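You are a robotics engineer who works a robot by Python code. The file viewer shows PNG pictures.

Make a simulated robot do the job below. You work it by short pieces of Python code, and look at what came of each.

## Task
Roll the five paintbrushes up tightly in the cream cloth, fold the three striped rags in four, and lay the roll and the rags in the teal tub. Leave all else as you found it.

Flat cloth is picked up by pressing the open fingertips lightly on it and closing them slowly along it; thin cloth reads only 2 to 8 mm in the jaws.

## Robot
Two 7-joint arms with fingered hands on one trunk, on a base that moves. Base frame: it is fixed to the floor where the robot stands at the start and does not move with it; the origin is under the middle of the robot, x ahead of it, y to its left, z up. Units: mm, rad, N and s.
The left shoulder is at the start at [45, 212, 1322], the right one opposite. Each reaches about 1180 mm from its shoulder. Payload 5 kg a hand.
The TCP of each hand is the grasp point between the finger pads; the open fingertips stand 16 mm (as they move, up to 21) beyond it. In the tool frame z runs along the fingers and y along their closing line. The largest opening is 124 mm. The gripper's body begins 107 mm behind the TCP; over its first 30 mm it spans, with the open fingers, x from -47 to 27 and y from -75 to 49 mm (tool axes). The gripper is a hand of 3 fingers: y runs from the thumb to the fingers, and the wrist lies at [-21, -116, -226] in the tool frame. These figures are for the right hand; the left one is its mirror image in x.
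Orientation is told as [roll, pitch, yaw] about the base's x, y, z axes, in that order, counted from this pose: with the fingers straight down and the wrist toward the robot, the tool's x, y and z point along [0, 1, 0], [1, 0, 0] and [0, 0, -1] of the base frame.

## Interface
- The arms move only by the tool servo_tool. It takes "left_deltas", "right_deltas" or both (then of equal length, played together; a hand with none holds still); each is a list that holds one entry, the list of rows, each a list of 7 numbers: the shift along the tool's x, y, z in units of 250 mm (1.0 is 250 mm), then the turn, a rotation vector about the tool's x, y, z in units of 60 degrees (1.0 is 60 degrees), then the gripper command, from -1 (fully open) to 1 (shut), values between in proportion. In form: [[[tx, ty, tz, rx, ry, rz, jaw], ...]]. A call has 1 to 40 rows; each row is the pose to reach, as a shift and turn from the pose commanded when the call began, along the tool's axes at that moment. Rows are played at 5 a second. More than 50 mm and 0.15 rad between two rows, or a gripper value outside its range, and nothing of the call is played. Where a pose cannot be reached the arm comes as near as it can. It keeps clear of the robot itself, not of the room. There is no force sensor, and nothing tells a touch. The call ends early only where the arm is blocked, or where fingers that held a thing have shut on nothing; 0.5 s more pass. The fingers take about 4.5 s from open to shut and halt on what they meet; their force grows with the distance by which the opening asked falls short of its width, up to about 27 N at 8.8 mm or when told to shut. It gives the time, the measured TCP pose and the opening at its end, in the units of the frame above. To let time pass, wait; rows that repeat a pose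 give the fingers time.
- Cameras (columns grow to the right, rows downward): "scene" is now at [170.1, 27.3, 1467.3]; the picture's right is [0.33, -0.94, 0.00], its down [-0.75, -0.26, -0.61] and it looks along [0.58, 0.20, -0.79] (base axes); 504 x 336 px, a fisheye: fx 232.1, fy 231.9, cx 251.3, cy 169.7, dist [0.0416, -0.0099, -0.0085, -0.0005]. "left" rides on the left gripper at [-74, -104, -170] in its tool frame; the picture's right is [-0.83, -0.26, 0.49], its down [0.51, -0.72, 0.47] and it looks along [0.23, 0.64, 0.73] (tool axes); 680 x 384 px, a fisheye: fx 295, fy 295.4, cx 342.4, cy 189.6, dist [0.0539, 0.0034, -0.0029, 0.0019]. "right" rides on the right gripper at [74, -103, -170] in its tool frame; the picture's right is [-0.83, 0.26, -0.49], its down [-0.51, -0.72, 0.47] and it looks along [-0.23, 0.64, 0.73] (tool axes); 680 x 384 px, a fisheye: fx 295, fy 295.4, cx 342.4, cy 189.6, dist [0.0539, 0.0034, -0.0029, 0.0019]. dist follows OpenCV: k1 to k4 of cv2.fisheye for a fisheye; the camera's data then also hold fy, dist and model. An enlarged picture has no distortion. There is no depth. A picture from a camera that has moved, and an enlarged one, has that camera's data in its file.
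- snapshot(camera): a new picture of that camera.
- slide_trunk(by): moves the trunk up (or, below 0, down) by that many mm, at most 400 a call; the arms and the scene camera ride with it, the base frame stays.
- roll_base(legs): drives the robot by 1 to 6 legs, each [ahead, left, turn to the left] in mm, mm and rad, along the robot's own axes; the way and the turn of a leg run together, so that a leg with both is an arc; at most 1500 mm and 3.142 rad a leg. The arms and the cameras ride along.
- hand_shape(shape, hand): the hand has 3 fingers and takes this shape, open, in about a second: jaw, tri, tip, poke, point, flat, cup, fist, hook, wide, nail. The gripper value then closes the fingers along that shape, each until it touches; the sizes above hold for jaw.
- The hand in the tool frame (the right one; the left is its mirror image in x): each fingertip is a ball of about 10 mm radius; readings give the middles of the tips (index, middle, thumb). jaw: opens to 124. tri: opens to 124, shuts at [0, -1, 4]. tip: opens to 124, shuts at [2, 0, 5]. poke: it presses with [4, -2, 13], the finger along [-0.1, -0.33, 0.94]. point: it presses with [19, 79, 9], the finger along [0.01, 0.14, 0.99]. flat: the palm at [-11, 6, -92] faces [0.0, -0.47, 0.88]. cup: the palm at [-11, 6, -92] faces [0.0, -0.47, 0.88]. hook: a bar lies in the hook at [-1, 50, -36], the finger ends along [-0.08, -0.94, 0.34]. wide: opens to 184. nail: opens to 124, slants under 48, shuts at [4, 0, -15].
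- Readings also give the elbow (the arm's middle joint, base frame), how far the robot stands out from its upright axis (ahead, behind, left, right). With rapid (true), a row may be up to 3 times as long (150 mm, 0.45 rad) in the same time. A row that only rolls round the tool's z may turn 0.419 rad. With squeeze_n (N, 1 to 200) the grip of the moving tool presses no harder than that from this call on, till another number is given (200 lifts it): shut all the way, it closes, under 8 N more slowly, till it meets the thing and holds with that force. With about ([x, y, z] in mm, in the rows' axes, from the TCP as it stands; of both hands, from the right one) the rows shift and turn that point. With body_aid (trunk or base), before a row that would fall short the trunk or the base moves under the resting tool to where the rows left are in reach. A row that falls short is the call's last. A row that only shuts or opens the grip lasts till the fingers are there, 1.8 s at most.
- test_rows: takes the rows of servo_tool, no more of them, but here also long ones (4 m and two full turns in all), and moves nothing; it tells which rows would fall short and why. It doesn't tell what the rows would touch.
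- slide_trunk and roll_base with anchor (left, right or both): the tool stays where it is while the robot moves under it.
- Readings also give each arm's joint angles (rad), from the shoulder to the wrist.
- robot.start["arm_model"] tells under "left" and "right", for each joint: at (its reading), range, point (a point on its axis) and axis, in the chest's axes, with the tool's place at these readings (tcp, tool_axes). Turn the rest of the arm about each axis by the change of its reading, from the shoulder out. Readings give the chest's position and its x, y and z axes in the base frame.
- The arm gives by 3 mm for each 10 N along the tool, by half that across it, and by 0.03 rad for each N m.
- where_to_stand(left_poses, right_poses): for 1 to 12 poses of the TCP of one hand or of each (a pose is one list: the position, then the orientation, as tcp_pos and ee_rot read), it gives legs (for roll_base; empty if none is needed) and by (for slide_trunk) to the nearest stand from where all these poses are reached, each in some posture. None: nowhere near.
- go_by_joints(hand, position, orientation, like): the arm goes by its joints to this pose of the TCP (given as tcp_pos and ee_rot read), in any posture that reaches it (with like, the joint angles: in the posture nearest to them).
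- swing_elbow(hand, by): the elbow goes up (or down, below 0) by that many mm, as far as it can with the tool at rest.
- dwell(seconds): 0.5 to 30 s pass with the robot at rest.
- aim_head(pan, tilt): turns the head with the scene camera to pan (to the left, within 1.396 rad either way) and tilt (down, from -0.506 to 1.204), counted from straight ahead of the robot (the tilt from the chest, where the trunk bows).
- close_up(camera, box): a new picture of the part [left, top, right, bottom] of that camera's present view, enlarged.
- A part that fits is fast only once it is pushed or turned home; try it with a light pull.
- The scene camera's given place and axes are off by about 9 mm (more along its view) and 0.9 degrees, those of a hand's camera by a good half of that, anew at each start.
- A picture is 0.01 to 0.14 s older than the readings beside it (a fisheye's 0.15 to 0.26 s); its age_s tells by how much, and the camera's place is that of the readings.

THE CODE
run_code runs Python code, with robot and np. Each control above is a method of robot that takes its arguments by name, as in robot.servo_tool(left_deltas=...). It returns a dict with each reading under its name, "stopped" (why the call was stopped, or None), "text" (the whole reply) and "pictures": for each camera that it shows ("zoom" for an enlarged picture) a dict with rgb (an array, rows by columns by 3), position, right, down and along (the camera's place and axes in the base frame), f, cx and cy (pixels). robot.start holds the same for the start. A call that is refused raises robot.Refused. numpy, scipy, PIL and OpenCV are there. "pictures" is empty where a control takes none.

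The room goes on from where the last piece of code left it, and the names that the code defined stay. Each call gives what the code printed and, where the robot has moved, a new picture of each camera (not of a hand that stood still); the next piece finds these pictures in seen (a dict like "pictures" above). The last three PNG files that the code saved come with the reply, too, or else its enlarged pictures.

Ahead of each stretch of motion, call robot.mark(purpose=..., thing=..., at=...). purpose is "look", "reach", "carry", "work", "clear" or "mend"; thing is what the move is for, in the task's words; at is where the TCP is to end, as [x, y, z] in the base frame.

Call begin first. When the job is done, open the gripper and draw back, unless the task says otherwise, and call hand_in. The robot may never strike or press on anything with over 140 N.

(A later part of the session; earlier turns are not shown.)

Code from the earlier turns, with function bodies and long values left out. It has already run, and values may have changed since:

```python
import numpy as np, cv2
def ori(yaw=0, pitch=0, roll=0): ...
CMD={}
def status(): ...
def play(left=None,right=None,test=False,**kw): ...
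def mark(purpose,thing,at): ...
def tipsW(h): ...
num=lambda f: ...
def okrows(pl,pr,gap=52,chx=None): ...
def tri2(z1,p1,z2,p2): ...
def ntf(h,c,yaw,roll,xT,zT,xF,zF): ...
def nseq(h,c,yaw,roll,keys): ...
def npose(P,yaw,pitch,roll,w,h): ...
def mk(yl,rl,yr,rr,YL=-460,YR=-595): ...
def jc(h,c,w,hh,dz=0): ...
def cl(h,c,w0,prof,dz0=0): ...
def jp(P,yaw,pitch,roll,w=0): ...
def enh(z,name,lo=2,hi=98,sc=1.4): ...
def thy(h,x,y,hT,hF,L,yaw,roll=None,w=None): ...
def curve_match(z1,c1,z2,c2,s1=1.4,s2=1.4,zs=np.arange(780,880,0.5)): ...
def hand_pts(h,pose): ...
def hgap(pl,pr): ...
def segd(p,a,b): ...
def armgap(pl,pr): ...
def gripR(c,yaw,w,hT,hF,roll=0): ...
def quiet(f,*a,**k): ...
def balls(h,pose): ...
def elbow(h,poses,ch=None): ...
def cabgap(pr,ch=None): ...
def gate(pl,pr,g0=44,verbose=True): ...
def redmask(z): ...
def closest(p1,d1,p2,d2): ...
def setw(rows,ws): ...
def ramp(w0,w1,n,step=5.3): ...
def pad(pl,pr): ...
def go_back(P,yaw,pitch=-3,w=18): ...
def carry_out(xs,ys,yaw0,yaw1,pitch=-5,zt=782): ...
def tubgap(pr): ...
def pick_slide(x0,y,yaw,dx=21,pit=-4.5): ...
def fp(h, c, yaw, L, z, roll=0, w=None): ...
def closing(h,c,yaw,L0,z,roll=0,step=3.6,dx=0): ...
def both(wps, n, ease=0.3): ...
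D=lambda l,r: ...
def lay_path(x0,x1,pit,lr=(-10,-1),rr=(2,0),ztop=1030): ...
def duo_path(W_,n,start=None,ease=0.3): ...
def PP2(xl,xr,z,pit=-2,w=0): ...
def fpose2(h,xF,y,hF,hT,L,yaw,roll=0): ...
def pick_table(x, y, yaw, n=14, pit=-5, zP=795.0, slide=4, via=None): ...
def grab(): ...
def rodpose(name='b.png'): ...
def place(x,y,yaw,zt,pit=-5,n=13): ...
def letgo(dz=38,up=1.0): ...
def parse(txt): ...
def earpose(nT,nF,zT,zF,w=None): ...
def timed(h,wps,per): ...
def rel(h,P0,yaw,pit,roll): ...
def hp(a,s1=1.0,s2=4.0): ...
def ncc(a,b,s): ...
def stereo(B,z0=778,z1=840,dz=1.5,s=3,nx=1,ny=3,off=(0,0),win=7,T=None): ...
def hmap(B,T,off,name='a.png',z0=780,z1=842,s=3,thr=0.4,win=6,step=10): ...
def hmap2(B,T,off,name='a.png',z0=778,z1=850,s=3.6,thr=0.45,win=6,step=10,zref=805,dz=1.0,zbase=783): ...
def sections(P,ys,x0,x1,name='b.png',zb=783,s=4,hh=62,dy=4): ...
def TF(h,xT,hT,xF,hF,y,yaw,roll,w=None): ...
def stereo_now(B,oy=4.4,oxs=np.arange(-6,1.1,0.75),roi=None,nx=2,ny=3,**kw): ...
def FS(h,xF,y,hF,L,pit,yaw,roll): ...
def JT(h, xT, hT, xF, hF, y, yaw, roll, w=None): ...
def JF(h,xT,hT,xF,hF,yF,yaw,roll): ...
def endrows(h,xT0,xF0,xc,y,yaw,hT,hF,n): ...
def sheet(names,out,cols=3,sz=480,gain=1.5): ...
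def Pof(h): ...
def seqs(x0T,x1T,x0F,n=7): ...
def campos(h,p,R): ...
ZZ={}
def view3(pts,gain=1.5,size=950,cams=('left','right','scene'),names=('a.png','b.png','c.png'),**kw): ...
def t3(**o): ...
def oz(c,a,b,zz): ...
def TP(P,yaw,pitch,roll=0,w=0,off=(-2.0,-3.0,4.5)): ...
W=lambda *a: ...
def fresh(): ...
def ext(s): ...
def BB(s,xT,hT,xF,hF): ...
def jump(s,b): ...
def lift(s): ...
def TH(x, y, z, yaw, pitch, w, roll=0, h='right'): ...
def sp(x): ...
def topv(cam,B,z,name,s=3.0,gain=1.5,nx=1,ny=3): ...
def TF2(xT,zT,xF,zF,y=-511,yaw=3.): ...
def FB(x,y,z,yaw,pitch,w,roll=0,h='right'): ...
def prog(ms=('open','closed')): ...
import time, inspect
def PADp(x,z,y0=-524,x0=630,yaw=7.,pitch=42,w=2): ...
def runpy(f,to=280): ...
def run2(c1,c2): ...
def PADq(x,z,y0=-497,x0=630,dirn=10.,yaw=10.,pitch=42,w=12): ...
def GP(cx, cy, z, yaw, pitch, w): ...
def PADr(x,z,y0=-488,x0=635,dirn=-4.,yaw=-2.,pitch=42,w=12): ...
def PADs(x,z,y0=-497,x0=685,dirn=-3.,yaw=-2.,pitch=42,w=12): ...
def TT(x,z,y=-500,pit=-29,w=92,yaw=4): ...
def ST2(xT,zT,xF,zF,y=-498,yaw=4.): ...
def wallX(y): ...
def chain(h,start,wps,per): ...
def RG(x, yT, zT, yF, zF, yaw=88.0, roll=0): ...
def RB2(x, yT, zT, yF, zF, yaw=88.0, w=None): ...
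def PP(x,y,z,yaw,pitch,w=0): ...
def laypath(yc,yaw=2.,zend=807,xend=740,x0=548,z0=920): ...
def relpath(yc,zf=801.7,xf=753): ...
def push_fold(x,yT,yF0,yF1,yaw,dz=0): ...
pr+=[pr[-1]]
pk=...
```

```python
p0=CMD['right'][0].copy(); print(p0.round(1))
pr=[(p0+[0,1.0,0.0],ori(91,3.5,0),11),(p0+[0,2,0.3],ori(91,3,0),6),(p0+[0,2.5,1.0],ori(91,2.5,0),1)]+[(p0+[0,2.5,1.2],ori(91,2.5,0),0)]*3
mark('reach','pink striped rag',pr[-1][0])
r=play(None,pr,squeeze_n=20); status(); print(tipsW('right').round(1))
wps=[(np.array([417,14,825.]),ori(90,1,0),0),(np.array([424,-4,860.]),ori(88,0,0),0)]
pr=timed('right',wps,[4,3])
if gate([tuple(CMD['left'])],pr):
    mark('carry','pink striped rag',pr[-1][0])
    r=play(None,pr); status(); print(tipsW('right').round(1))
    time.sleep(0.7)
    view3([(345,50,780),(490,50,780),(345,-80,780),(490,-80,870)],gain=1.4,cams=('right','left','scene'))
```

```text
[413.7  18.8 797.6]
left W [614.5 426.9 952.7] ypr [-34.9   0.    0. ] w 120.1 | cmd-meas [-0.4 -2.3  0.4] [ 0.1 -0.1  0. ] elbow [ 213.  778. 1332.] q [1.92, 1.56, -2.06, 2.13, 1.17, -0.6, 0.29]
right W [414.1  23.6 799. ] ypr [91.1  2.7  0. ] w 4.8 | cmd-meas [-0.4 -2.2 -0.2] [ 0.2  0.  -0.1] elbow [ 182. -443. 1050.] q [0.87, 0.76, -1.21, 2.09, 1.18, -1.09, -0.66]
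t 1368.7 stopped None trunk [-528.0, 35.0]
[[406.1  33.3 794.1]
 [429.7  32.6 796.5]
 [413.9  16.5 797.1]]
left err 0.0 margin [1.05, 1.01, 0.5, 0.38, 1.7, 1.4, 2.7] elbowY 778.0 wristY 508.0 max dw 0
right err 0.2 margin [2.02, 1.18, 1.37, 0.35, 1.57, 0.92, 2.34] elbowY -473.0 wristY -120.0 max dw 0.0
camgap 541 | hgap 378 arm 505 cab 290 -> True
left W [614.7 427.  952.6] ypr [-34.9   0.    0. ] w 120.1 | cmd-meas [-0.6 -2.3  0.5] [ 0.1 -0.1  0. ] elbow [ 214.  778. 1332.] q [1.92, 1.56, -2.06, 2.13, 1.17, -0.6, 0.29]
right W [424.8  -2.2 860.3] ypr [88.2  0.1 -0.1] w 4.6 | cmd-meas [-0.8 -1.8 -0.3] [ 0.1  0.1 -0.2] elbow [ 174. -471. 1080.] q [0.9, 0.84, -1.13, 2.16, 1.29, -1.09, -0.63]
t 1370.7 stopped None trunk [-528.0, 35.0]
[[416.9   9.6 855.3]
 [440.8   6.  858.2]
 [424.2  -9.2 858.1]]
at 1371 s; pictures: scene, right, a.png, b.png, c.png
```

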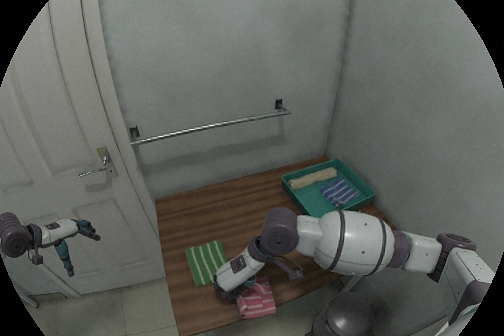

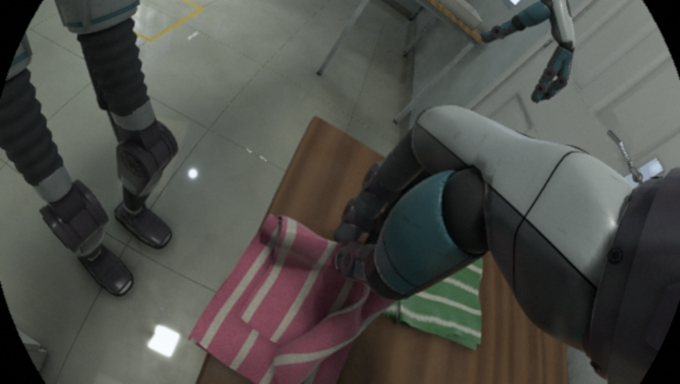

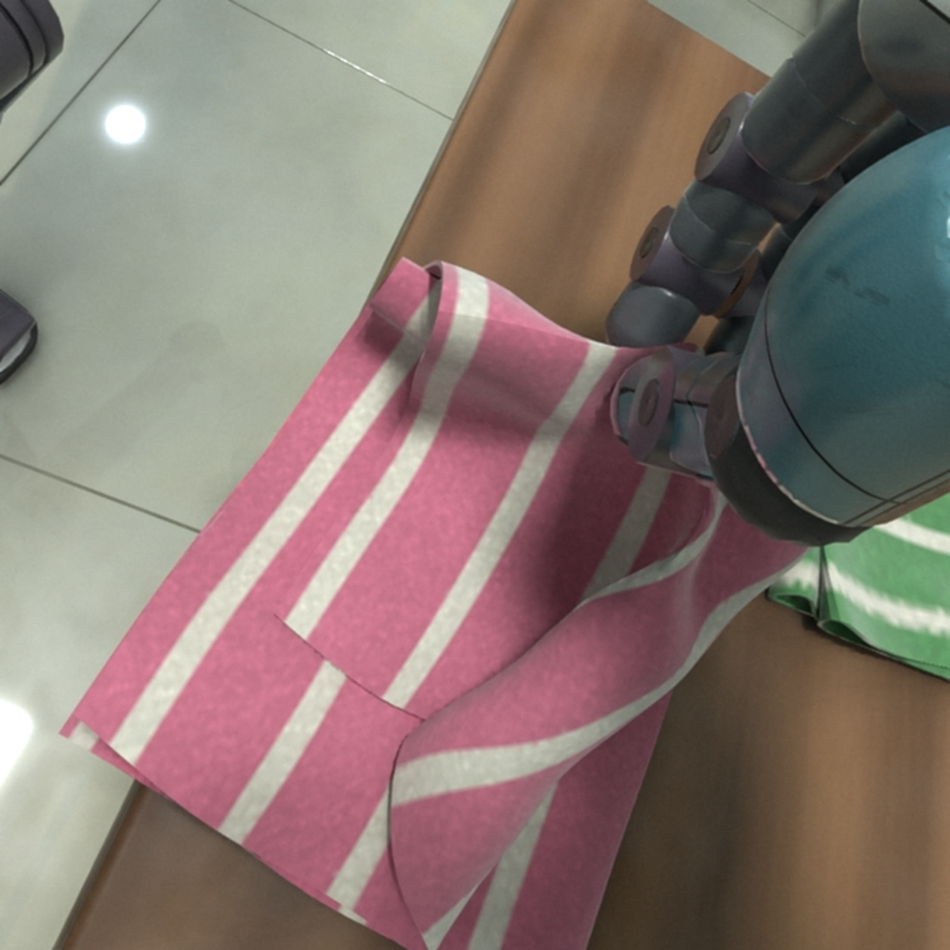

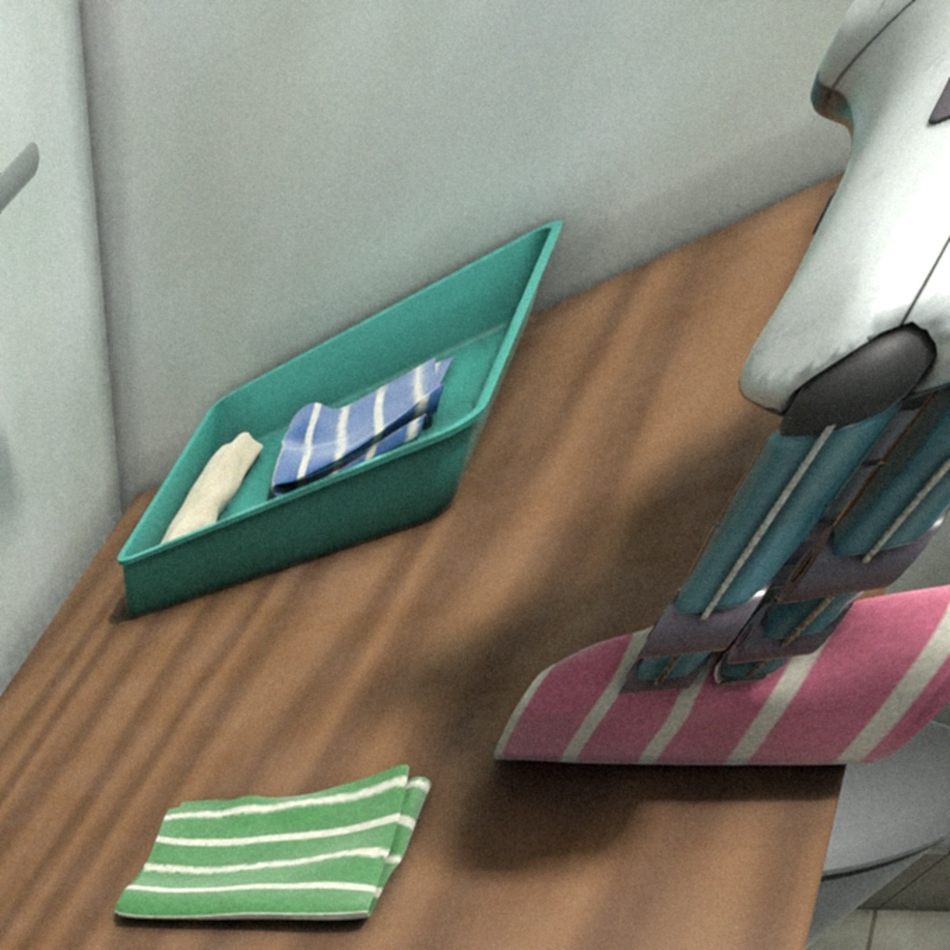

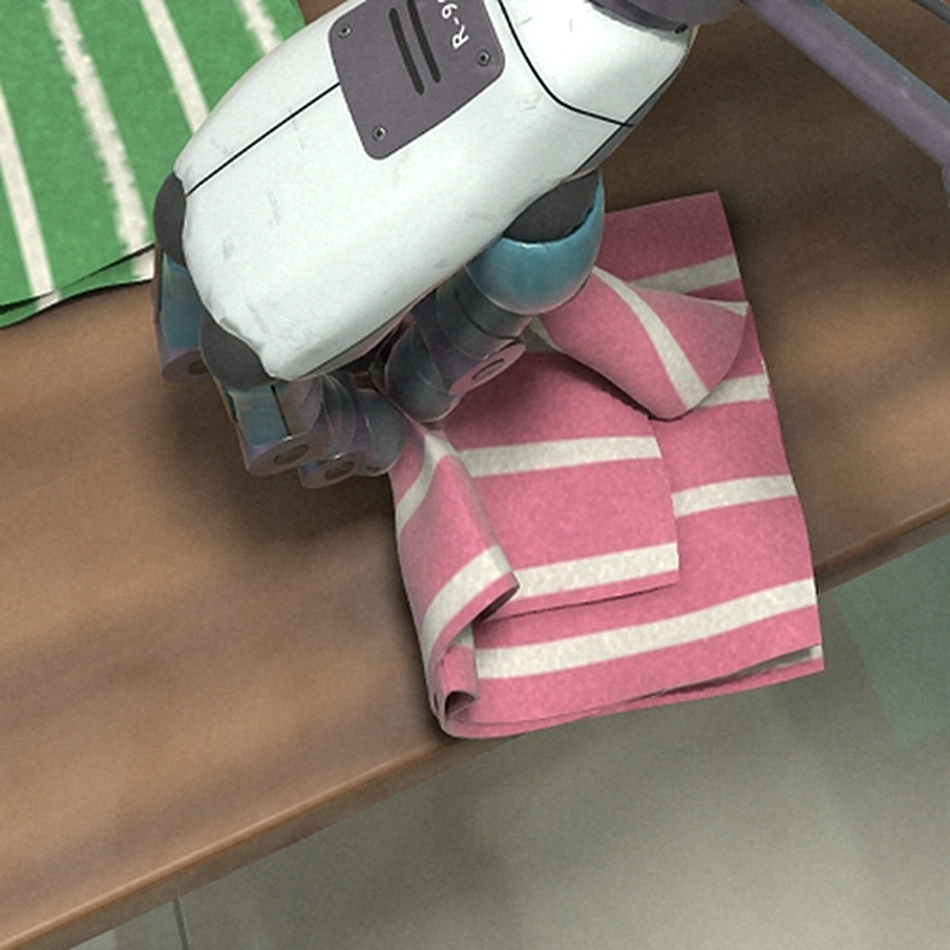

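```python
topv('scene',(330,700,100,280),780,'a.png',s=2.5,gain=1.4,nx=2,ny=1)
topv('right',(330,700,100,280),780,'b.png',s=2.5,gain=1.4,nx=2,ny=1)
for x in (432,585):
  for pit in (30,45):
    pr=timed('right',[PP(x,150,850,90,10,30),PP(x,240,800,90,pit,30),PP(x,228,786,90,pit,5)],[6,6,3]); print(x,pit,end=' '); gate([tuple(CMD['left'])],pr)
```

```text
432 30 left err 0.0 margin [1.05, 1.01, 0.5, 0.38, 1.71, 1.4, 2.7] elbowY 778.0 wristY 508.0 max dw 0
right err 0.2 margin [1.9, 0.5, 1.08, 0.35, 1.63, 0.41, 2.44] elbowY -453.0 wristY -88.0 max dw 8.3
camgap 255 | hgap 144 arm 184 cab 311 -> True
432 45 left err 0.0 margin [1.05, 1.01, 0.5, 0.38, 1.71, 1.4, 2.7] elbowY 778.0 wristY 508.0 max dw 0
right err 0.1 margin [1.85, 0.37, 0.99, 0.35, 1.63, 0.22, 2.44] elbowY -453.0 wristY -89.0 max dw 8.3
camgap 224 | hgap 102 arm 133 cab 310 -> True
585 30 left err 0.0 margin [1.05, 1.01, 0.5, 0.38, 1.71, 1.4, 2.7] elbowY 778.0 wristY 508.0 max dw 0
right err 0.0 margin [1.75, 0.41, 1.12, 0.42, 1.59, 0.54, 2.4] elbowY -443.0 wristY -88.0 max dw 8.3
camgap 222 | hgap 90 arm 126 cab 324 -> True
585 45 left err 0.0 margin [1.05, 1.01, 0.5, 0.38, 1.71, 1.4, 2.7] elbowY 778.0 wristY 508.0 max dw 0
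right err 0.1 margin [1.7, 0.27, 1.01, 0.42, 1.59, 0.38, 2.4] elbowY -443.0 wristY -89.0 max dw 8.3
camgap 185 | hgap 32 arm 63 cab 324 -> False
at 1371 s; pictures: a.png, b.png
```

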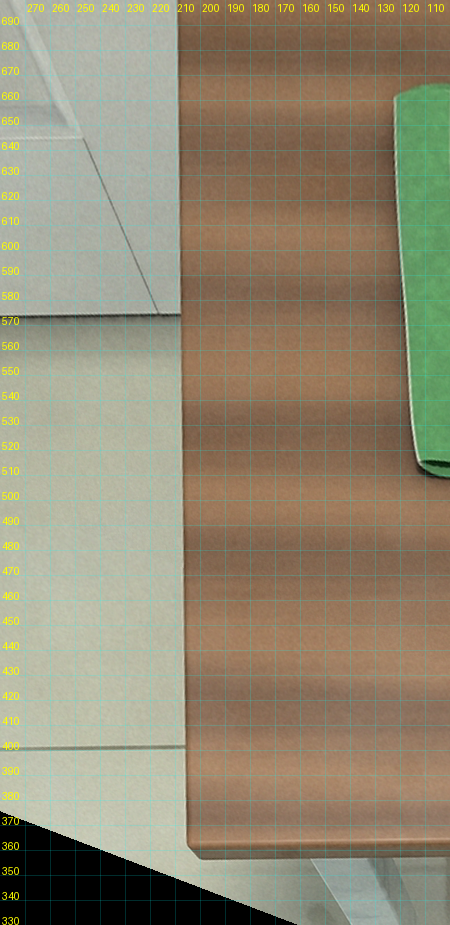

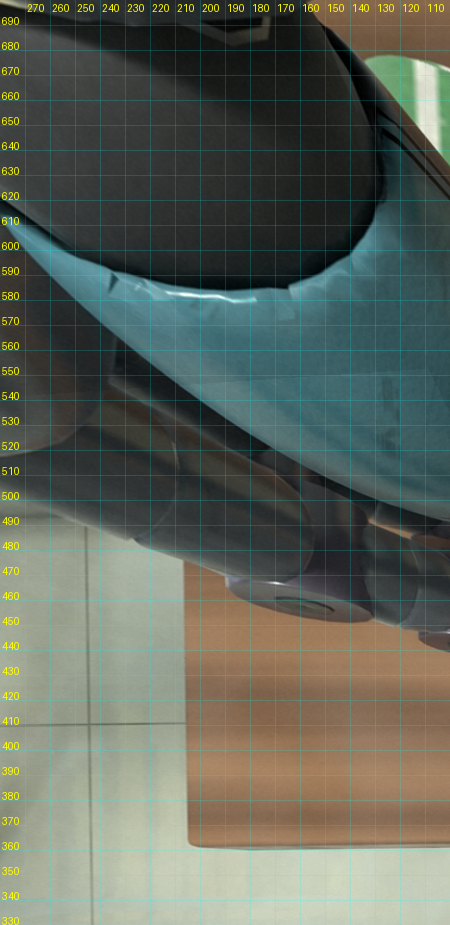

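```python
wps=[PP(431,50,835,90,4),PP(434,150,808,90,10),PP(434,244,798,90,16)]
pr=timed('right',wps,[4,6,7]); pr+=[pr[-1]]
print([np.round(p[0]).tolist() for p in pr[::2]])
if gate([tuple(CMD['left'])],pr):
    mark('mend','pink striped rag: draw its fold over the table edge',pr[-1][0])
    r=play(None,pr); status(); print(tipsW('right').round(1))
    time.sleep(0.7)
    pk=[(360,260,780),(505,260,780),(360,70,780),(505,70,800)]
    view3(pk,gain=1.4,cams=('right','scene'),names=('a.png','b.png'))
```

```text
[[426.0, 9.0, 855.0], [430.0, 36.0, 845.0], [432.0, 66.0, 834.0], [433.0, 100.0, 824.0], [434.0, 134.0, 816.0], [434.0, 166.0, 810.0], [434.0, 195.0, 806.0], [434.0, 220.0, 804.0], [434.0, 245.0, 802.0]]
left err 0.0 margin [1.05, 1.01, 0.5, 0.38, 1.71, 1.4, 2.7] elbowY 778.0 wristY 508.0 max dw 0
right err 0.2 margin [1.98, 0.61, 1.18, 0.36, 1.61, 0.61, 2.39] elbowY -462.0 wristY -103.0 max dw 0.0
camgap 292 | hgap 197 arm 240 cab 307 -> True
left W [614.4 426.9 952.7] ypr [-34.9   0.    0. ] w 120.1 | cmd-meas [-0.4 -2.2  0.4] [ 0.1 -0.1  0. ] elbow [ 214.  778. 1332.] q [1.92, 1.56, -2.07, 2.13, 1.17, -0.6, 0.29]
right W [434.1 246.7 801.9] ypr [89.8 16.  -0.1] w 3.9 | cmd-meas [-0.1 -1.5  0.3] [-0.   0.1  0.2] elbow [ 323. -222.  995.] q [0.98, 0.21, -1.39, 1.86, 0.85, -1.4, -0.25]
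t 1374.9 stopped None trunk [-528.0, 35.0]
[[426.  256.5 793.9]
 [450.  254.5 797.5]
 [434.1 240.3 801.8]]
at 1375 s; pictures: scene, right, a.png, b.png
```

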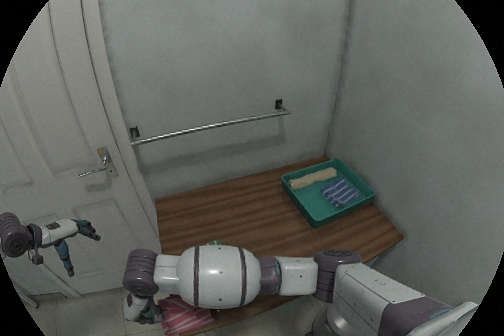

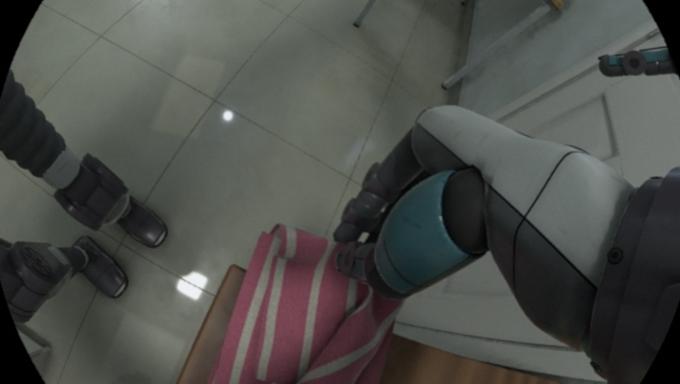

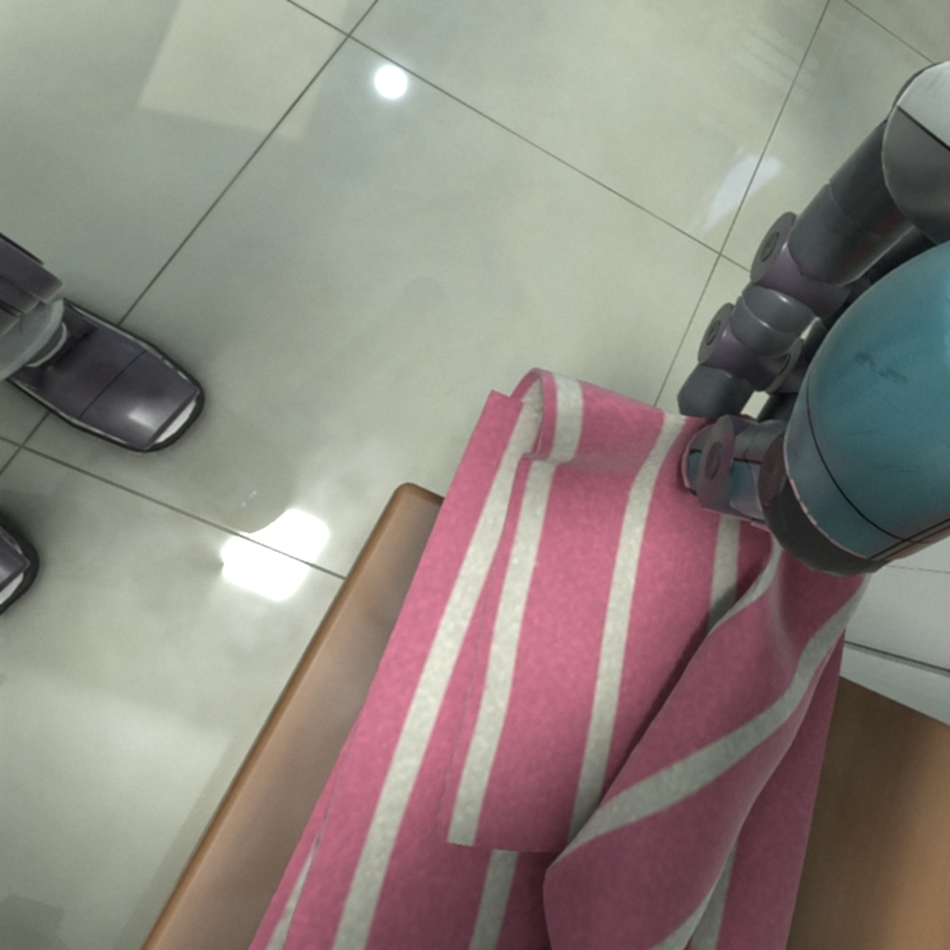

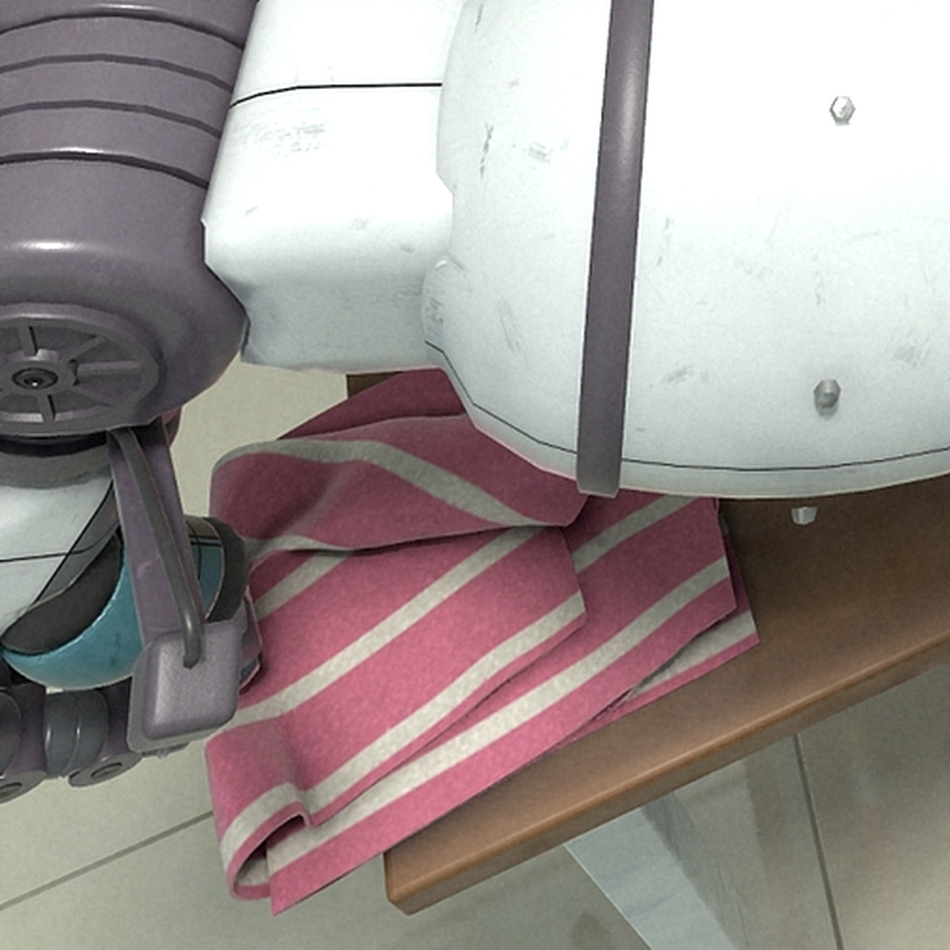

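```python
import time, inspect
status()
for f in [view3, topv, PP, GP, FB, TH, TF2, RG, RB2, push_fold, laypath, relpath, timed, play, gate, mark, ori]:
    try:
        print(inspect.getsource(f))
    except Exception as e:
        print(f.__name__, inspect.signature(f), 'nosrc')
```

```text
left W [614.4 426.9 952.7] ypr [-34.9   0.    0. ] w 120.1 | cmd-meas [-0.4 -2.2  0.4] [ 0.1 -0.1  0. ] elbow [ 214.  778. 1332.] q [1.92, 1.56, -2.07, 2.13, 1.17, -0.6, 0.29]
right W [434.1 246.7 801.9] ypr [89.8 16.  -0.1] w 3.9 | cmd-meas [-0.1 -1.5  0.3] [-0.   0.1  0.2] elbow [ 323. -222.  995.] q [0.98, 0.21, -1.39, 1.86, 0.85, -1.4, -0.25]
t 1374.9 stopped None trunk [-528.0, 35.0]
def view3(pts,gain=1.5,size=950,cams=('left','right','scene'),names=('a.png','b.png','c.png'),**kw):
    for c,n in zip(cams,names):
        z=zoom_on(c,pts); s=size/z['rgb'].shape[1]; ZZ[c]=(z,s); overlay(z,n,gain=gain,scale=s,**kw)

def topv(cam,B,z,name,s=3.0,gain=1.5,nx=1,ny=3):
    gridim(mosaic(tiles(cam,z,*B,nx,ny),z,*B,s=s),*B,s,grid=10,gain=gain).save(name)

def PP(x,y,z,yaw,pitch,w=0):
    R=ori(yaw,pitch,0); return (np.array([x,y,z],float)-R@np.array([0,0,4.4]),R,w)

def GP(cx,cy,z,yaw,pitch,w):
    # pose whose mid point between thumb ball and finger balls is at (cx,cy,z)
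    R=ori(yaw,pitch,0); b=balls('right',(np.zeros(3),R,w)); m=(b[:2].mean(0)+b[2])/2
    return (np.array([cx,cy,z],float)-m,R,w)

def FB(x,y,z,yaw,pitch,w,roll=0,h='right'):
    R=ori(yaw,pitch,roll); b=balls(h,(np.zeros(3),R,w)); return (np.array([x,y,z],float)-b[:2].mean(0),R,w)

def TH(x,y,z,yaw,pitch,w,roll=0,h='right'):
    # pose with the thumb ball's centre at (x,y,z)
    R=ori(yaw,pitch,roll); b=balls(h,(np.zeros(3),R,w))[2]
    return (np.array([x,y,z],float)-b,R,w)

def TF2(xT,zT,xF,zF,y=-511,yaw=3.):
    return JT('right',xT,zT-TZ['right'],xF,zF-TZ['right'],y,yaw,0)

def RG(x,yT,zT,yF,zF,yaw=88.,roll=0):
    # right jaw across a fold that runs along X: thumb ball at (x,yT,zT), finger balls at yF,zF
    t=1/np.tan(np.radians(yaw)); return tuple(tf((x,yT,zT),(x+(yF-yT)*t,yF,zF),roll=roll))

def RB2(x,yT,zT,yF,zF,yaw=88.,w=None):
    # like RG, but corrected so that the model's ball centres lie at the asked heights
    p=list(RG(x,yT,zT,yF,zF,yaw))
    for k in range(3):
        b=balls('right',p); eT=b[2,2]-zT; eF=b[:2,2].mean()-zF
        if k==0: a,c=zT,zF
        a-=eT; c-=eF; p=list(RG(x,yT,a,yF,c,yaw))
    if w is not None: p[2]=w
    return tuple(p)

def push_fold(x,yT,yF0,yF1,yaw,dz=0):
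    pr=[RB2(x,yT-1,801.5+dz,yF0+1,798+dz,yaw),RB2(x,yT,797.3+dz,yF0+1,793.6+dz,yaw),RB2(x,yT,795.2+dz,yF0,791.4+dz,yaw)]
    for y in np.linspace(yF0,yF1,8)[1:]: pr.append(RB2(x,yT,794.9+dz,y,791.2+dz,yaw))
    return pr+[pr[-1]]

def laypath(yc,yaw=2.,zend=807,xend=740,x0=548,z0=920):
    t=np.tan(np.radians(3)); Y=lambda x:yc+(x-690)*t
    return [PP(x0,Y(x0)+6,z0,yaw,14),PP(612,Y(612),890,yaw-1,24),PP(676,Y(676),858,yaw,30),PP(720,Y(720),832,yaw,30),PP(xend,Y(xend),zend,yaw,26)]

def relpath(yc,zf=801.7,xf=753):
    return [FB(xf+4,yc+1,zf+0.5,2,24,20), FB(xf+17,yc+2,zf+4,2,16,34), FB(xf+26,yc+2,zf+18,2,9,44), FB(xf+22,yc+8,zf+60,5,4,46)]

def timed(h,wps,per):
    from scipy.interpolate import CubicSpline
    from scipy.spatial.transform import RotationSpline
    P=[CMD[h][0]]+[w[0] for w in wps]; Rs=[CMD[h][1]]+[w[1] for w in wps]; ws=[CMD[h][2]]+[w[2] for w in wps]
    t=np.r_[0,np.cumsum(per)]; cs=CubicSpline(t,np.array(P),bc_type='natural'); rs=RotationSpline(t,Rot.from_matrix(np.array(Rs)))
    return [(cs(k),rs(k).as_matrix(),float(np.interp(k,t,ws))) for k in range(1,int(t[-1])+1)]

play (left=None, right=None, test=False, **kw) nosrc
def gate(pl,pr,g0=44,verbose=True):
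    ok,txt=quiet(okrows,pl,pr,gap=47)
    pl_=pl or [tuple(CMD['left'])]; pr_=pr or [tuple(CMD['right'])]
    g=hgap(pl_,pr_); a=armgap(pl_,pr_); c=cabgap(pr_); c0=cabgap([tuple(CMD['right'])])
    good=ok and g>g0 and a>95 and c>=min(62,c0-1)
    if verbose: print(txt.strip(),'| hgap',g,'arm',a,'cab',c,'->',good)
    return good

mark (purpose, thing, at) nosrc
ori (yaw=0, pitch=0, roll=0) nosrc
at 1375 s; pictures: none, as the robot has not moved
```

```python
pts=[(340,270,781),(540,270,781),(340,70,781),(540,70,781)]
view3(pts,1.2)
```

```text
at 1375 s; pictures: a.png, b.png, c.png
```

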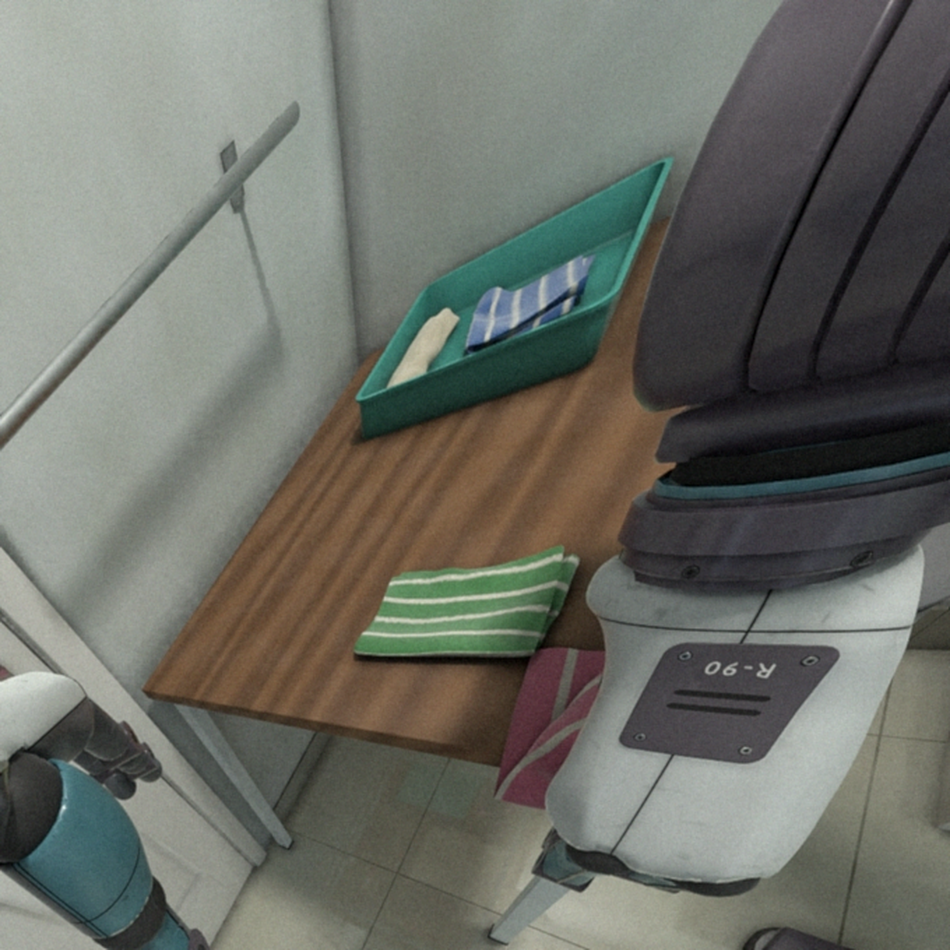

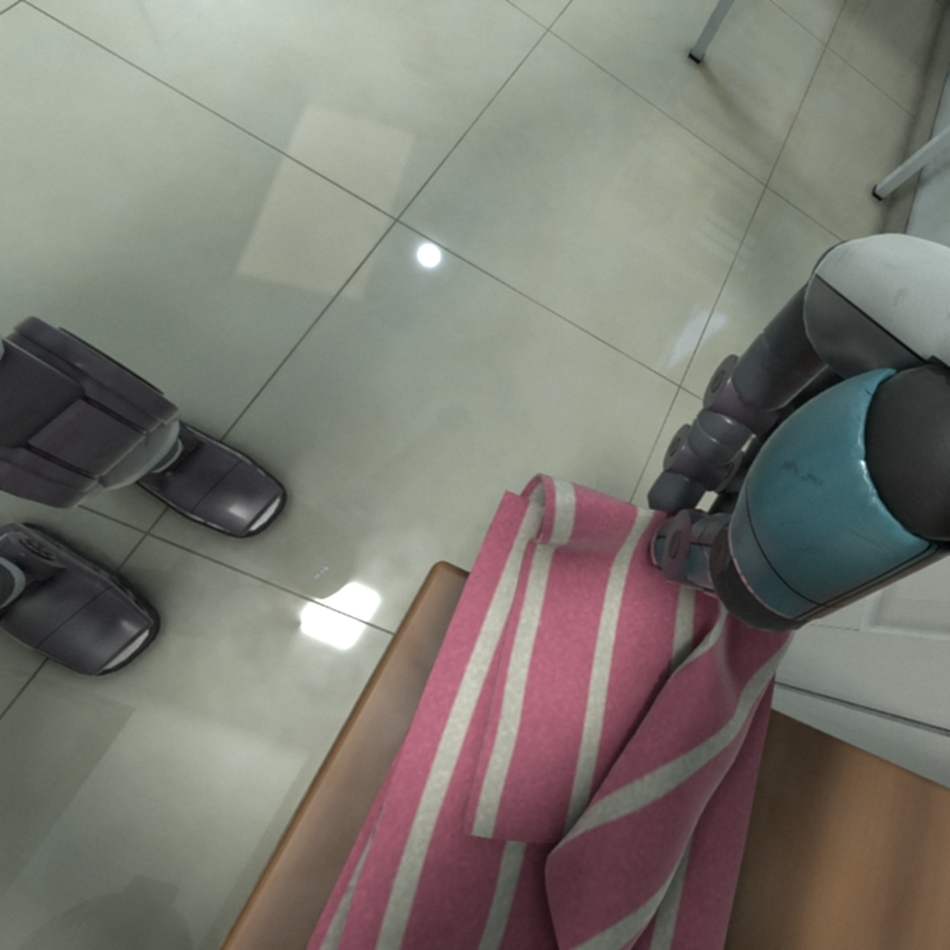

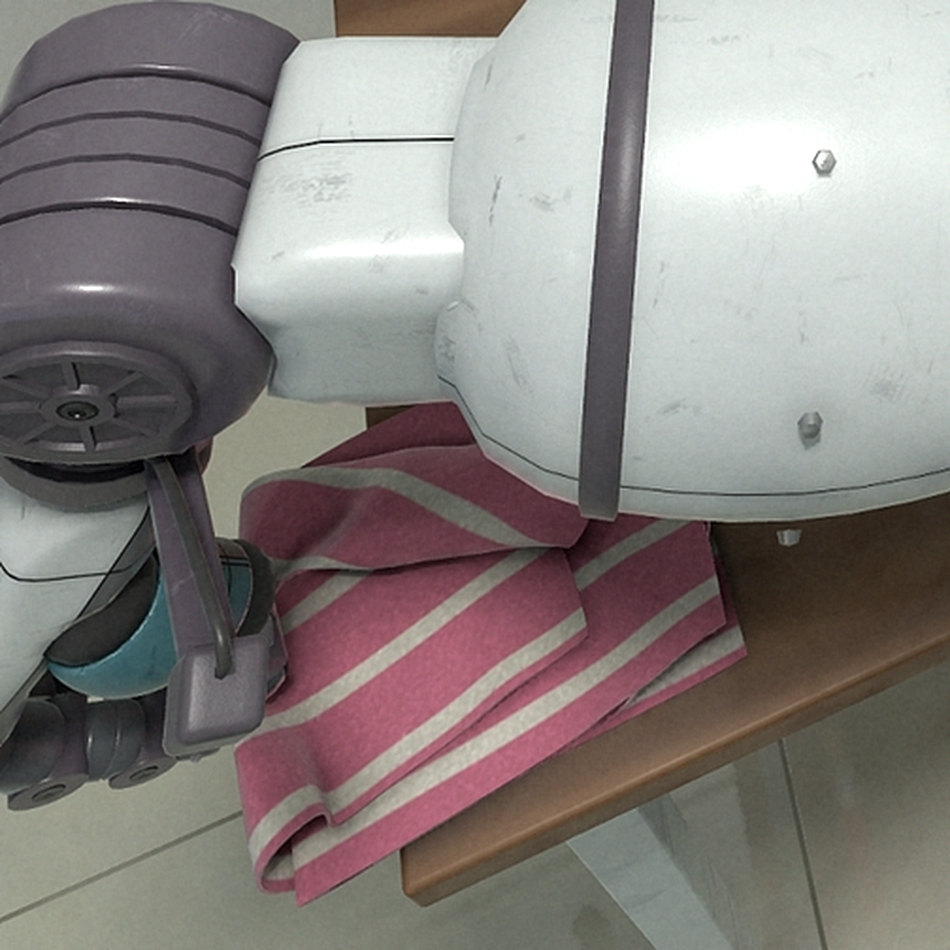

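```python
topv('scene',(340,560,60,290),786,'a.png',s=4.2,gain=1.1)
topv('right',(340,560,60,290),786,'b.png',s=4.2,gain=1.3)
print(tipsW('right'))
```

```text
[[426.  256.5 793.9]
 [450.  254.5 797.5]
 [434.1 240.3 801.8]]
at 1375 s; pictures: a.png, b.png
```

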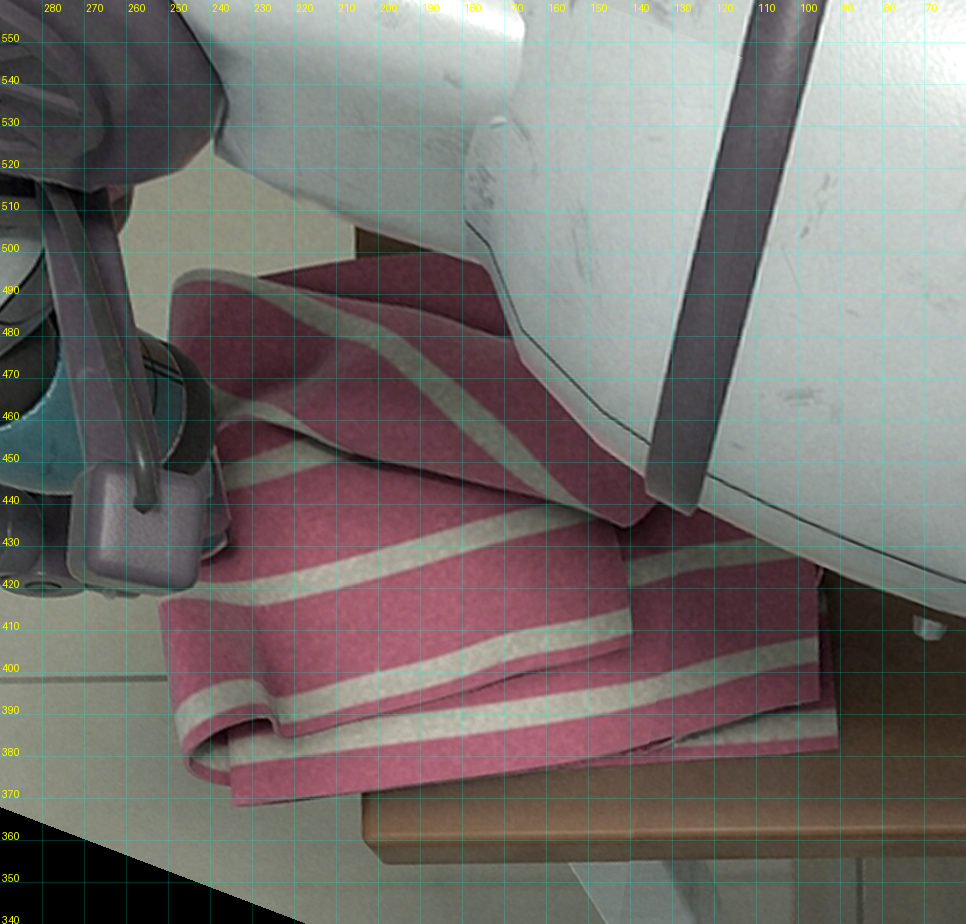

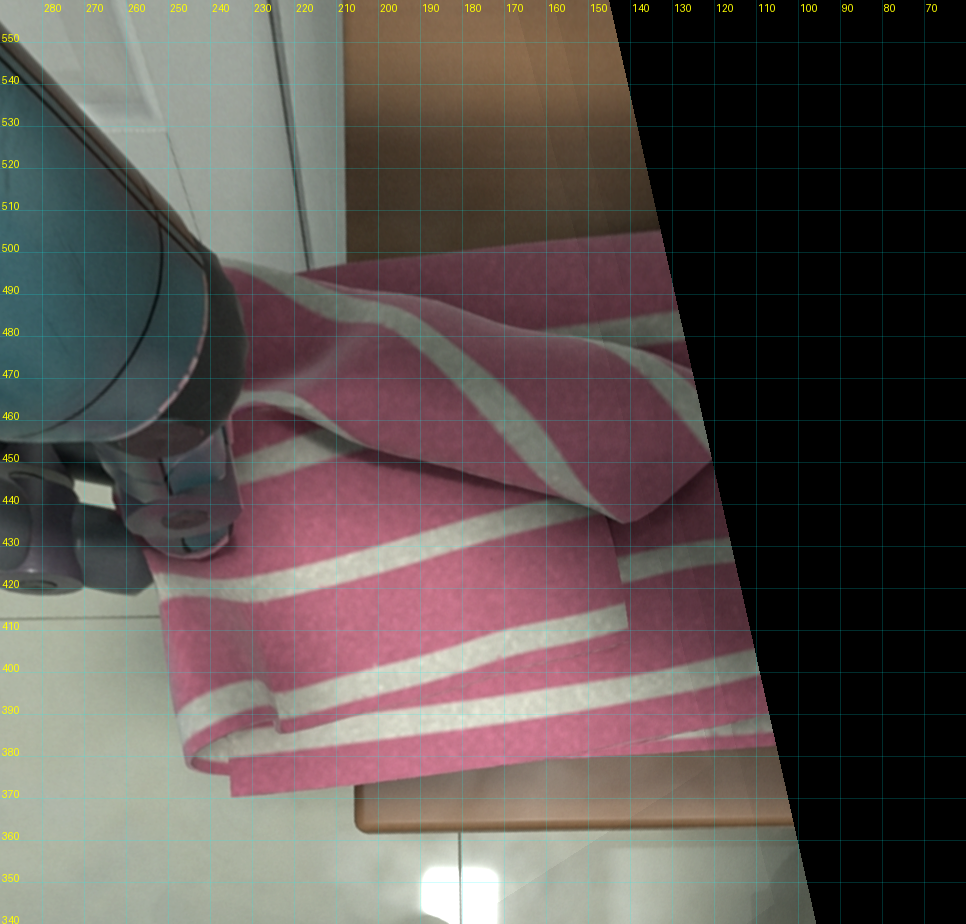

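```python
wps=[PP(434,246,803,90,14,20), TH(430,218,822,90,0,32), TH(422,188,809,88,-12,34)]
pr=timed('right',wps,[3,3,3])
pr+=[TH(421,186,800,88,-12,34),TH(421,185,795.6,88,-12,34)]
for s in np.linspace(0,1,7)[1:]: pr.append(TH(421-9*s,185-43*s,795.4,88,-12,34))
pr.append(pr[-1])
print(len(pr)); gate([tuple(CMD['left'])],pr)
for p in pr: print(np.round(balls('right',p),0).tolist(), round(p[2]))
```

```text
18
left err 0.0 margin [1.05, 1.01, 0.5, 0.38, 1.7, 1.4, 2.7] elbowY 777.0 wristY 508.0 max dw 0
right err 0.1 margin [1.93, 0.61, 1.18, 0.48, 1.72, 0.61, 2.4] elbowY -370.0 wristY 7.0 max dw 6.7
camgap 292 | hgap 191 arm 240 cab 266 -> True
[[425.0, 257.0, 794.0], [450.0, 258.0, 794.0], [434.0, 231.0, 803.0]] 7
[[425.0, 261.0, 794.0], [450.0, 261.0, 794.0], [434.0, 229.0, 804.0]] 13
[[425.0, 265.0, 797.0], [450.0, 266.0, 797.0], [434.0, 226.0, 808.0]] 20
[[424.0, 269.0, 805.0], [449.0, 269.0, 805.0], [433.0, 225.0, 814.0]] 24
[[423.0, 271.0, 814.0], [448.0, 272.0, 814.0], [432.0, 223.0, 819.0]] 28
[[421.0, 270.0, 821.0], [446.0, 271.0, 821.0], [430.0, 218.0, 822.0]] 32
[[419.0, 264.0, 824.0], [444.0, 264.0, 824.0], [428.0, 211.0, 820.0]] 33
[[417.0, 254.0, 822.0], [442.0, 254.0, 822.0], [425.0, 200.0, 816.0]] 33
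[[415.0, 242.0, 819.0], [440.0, 241.0, 819.0], [422.0, 188.0, 809.0]] 34
[[414.0, 240.0, 810.0], [439.0, 239.0, 810.0], [421.0, 186.0, 800.0]] 34
[[414.0, 239.0, 806.0], [439.0, 238.0, 806.0], [421.0, 185.0, 796.0]] 34
[[412.0, 232.0, 806.0], [437.0, 231.0, 806.0], [420.0, 178.0, 795.0]] 34
[[411.0, 224.0, 806.0], [436.0, 224.0, 806.0], [418.0, 171.0, 795.0]] 34
[[409.0, 217.0, 806.0], [434.0, 217.0, 806.0], [416.0, 164.0, 795.0]] 34
[[408.0, 210.0, 806.0], [433.0, 210.0, 806.0], [415.0, 156.0, 795.0]] 34
[[406.0, 203.0, 806.0], [431.0, 203.0, 806.0], [414.0, 149.0, 795.0]] 34
[[405.0, 196.0, 806.0], [430.0, 195.0, 806.0], [412.0, 142.0, 795.0]] 34
[[405.0, 196.0, 806.0], [430.0, 195.0, 806.0], [412.0, 142.0, 795.0]] 34
at 1375 s; pictures: none, as the robot has not moved
```

```python
wps=[PP(434,246,803,90,14,19), TH(430,218,821,90,-2,32), TH(422,188,809,88,-17,34)]
pr=timed('right',wps,[3,3,3])
pr[0]=(pr[0][0],pr[0][1],9); pr[1]=(pr[1][0],pr[1][1],14)
pr+=[TH(421,186,800,88,-18,34),TH(421,185,795.6,88,-18,34)]
for s in np.linspace(0,1,7)[1:]: pr.append(TH(421-9*s,185-43*s,795.4,88,-18,34))
pr.append(pr[-1])
if gate([tuple(CMD['left'])],pr):
    mark('mend','pink rag: stroke the top layer flat',pr[-1][0]); play(None,pr); status()
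    topv('scene',(340,560,60,290),786,'a.png',s=4.2,gain=1.1)
    topv('right',(340,560,60,290),786,'b.png',s=4.2,gain=1.3)
```

```text
left err 0.0 margin [1.05, 1.01, 0.5, 0.38, 1.7, 1.4, 2.7] elbowY 777.0 wristY 508.0 max dw 0
right err 0.1 margin [1.9, 0.61, 1.18, 0.5, 1.6, 0.61, 2.27] elbowY -380.0 wristY -14.0 max dw 9.0
camgap 292 | hgap 191 arm 240 cab 251 -> True
left W [614.3 426.8 952.7] ypr [-34.9   0.    0. ] w 120.1 | cmd-meas [-0.3 -2.1  0.4] [ 0.1 -0.1  0. ] elbow [ 214.  778. 1332.] q [1.92, 1.56, -2.07, 2.13, 1.17, -0.6, 0.29]
right W [413.  167.4 808.8] ypr [ 87.9 -17.8  -0.2] w 34.6 | cmd-meas [-0.2 -0.6 -0.6] [0.2 0.2 0.2] elbow [ 179. -379.  988.] q [0.75, 0.6, -1.18, 2.02, 1.25, -0.83, -0.72]
t 1378.7 stopped None trunk [-528.0, 35.0]
at 1379 s; pictures: scene, right, a.png, b.png
```

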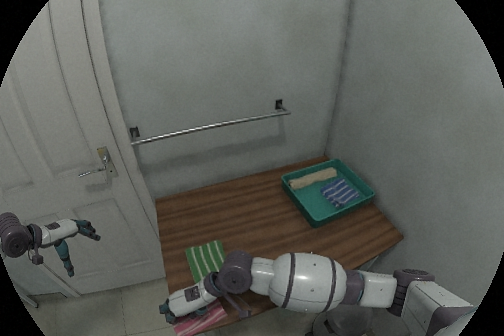

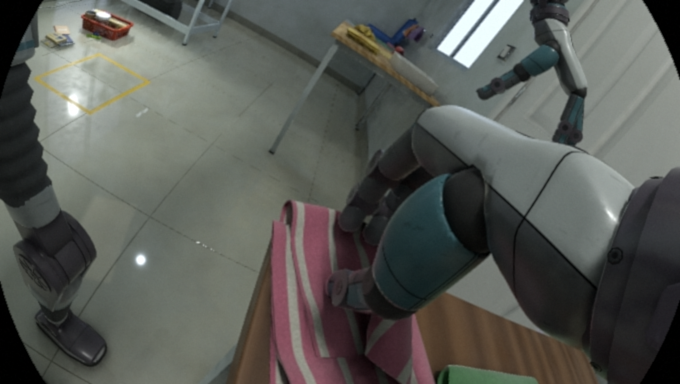

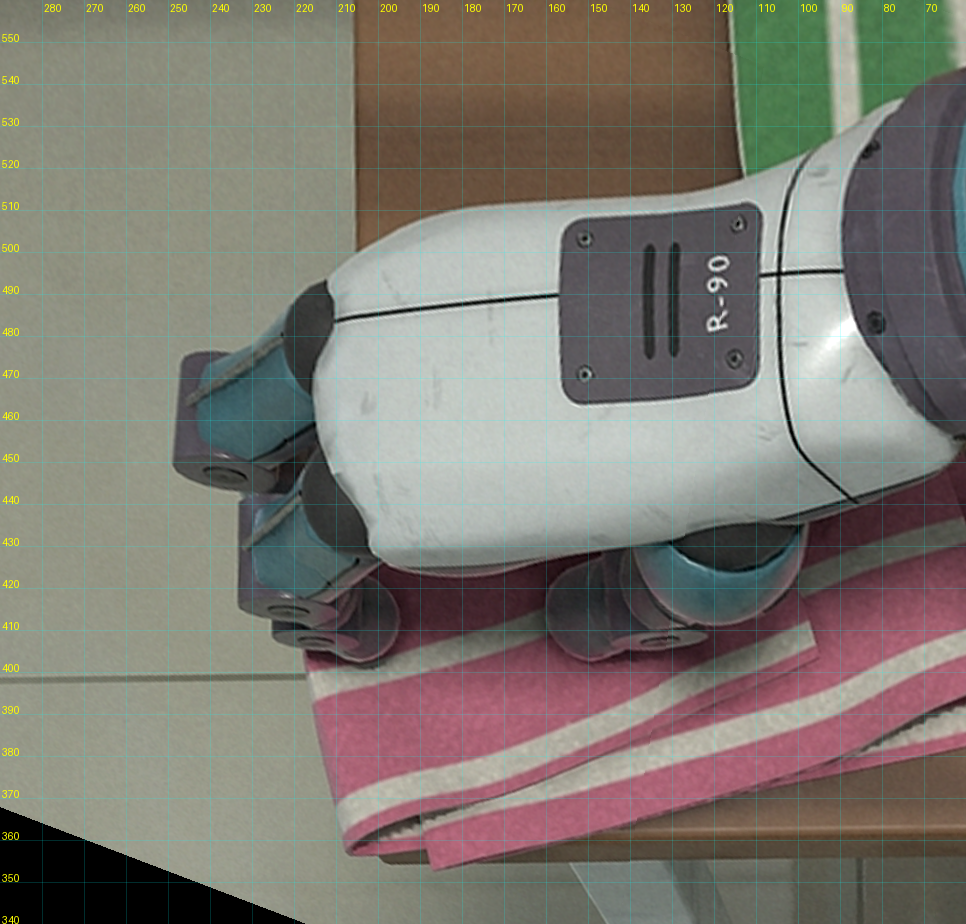

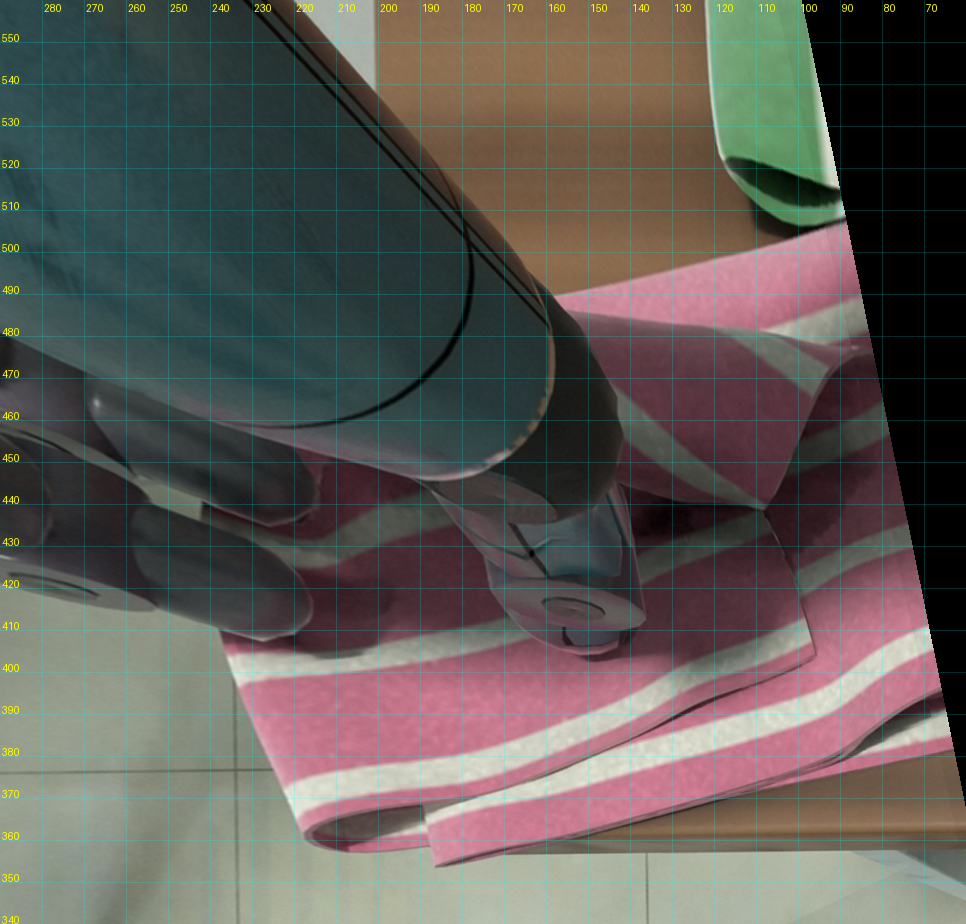

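```python
pts=[(350,230,781),(530,230,781),(350,40,781),(530,40,781)]
view3(pts,1.3)
for c in ('left','right','scene'): print(c, np.round(ZZ[c][0]['position']))
```

```text
left [ 487.  428. 1125.]
right [329.  22. 938.]
scene [ 189.   52. 1506.]
at 1379 s; pictures: a.png, b.png, c.png
```

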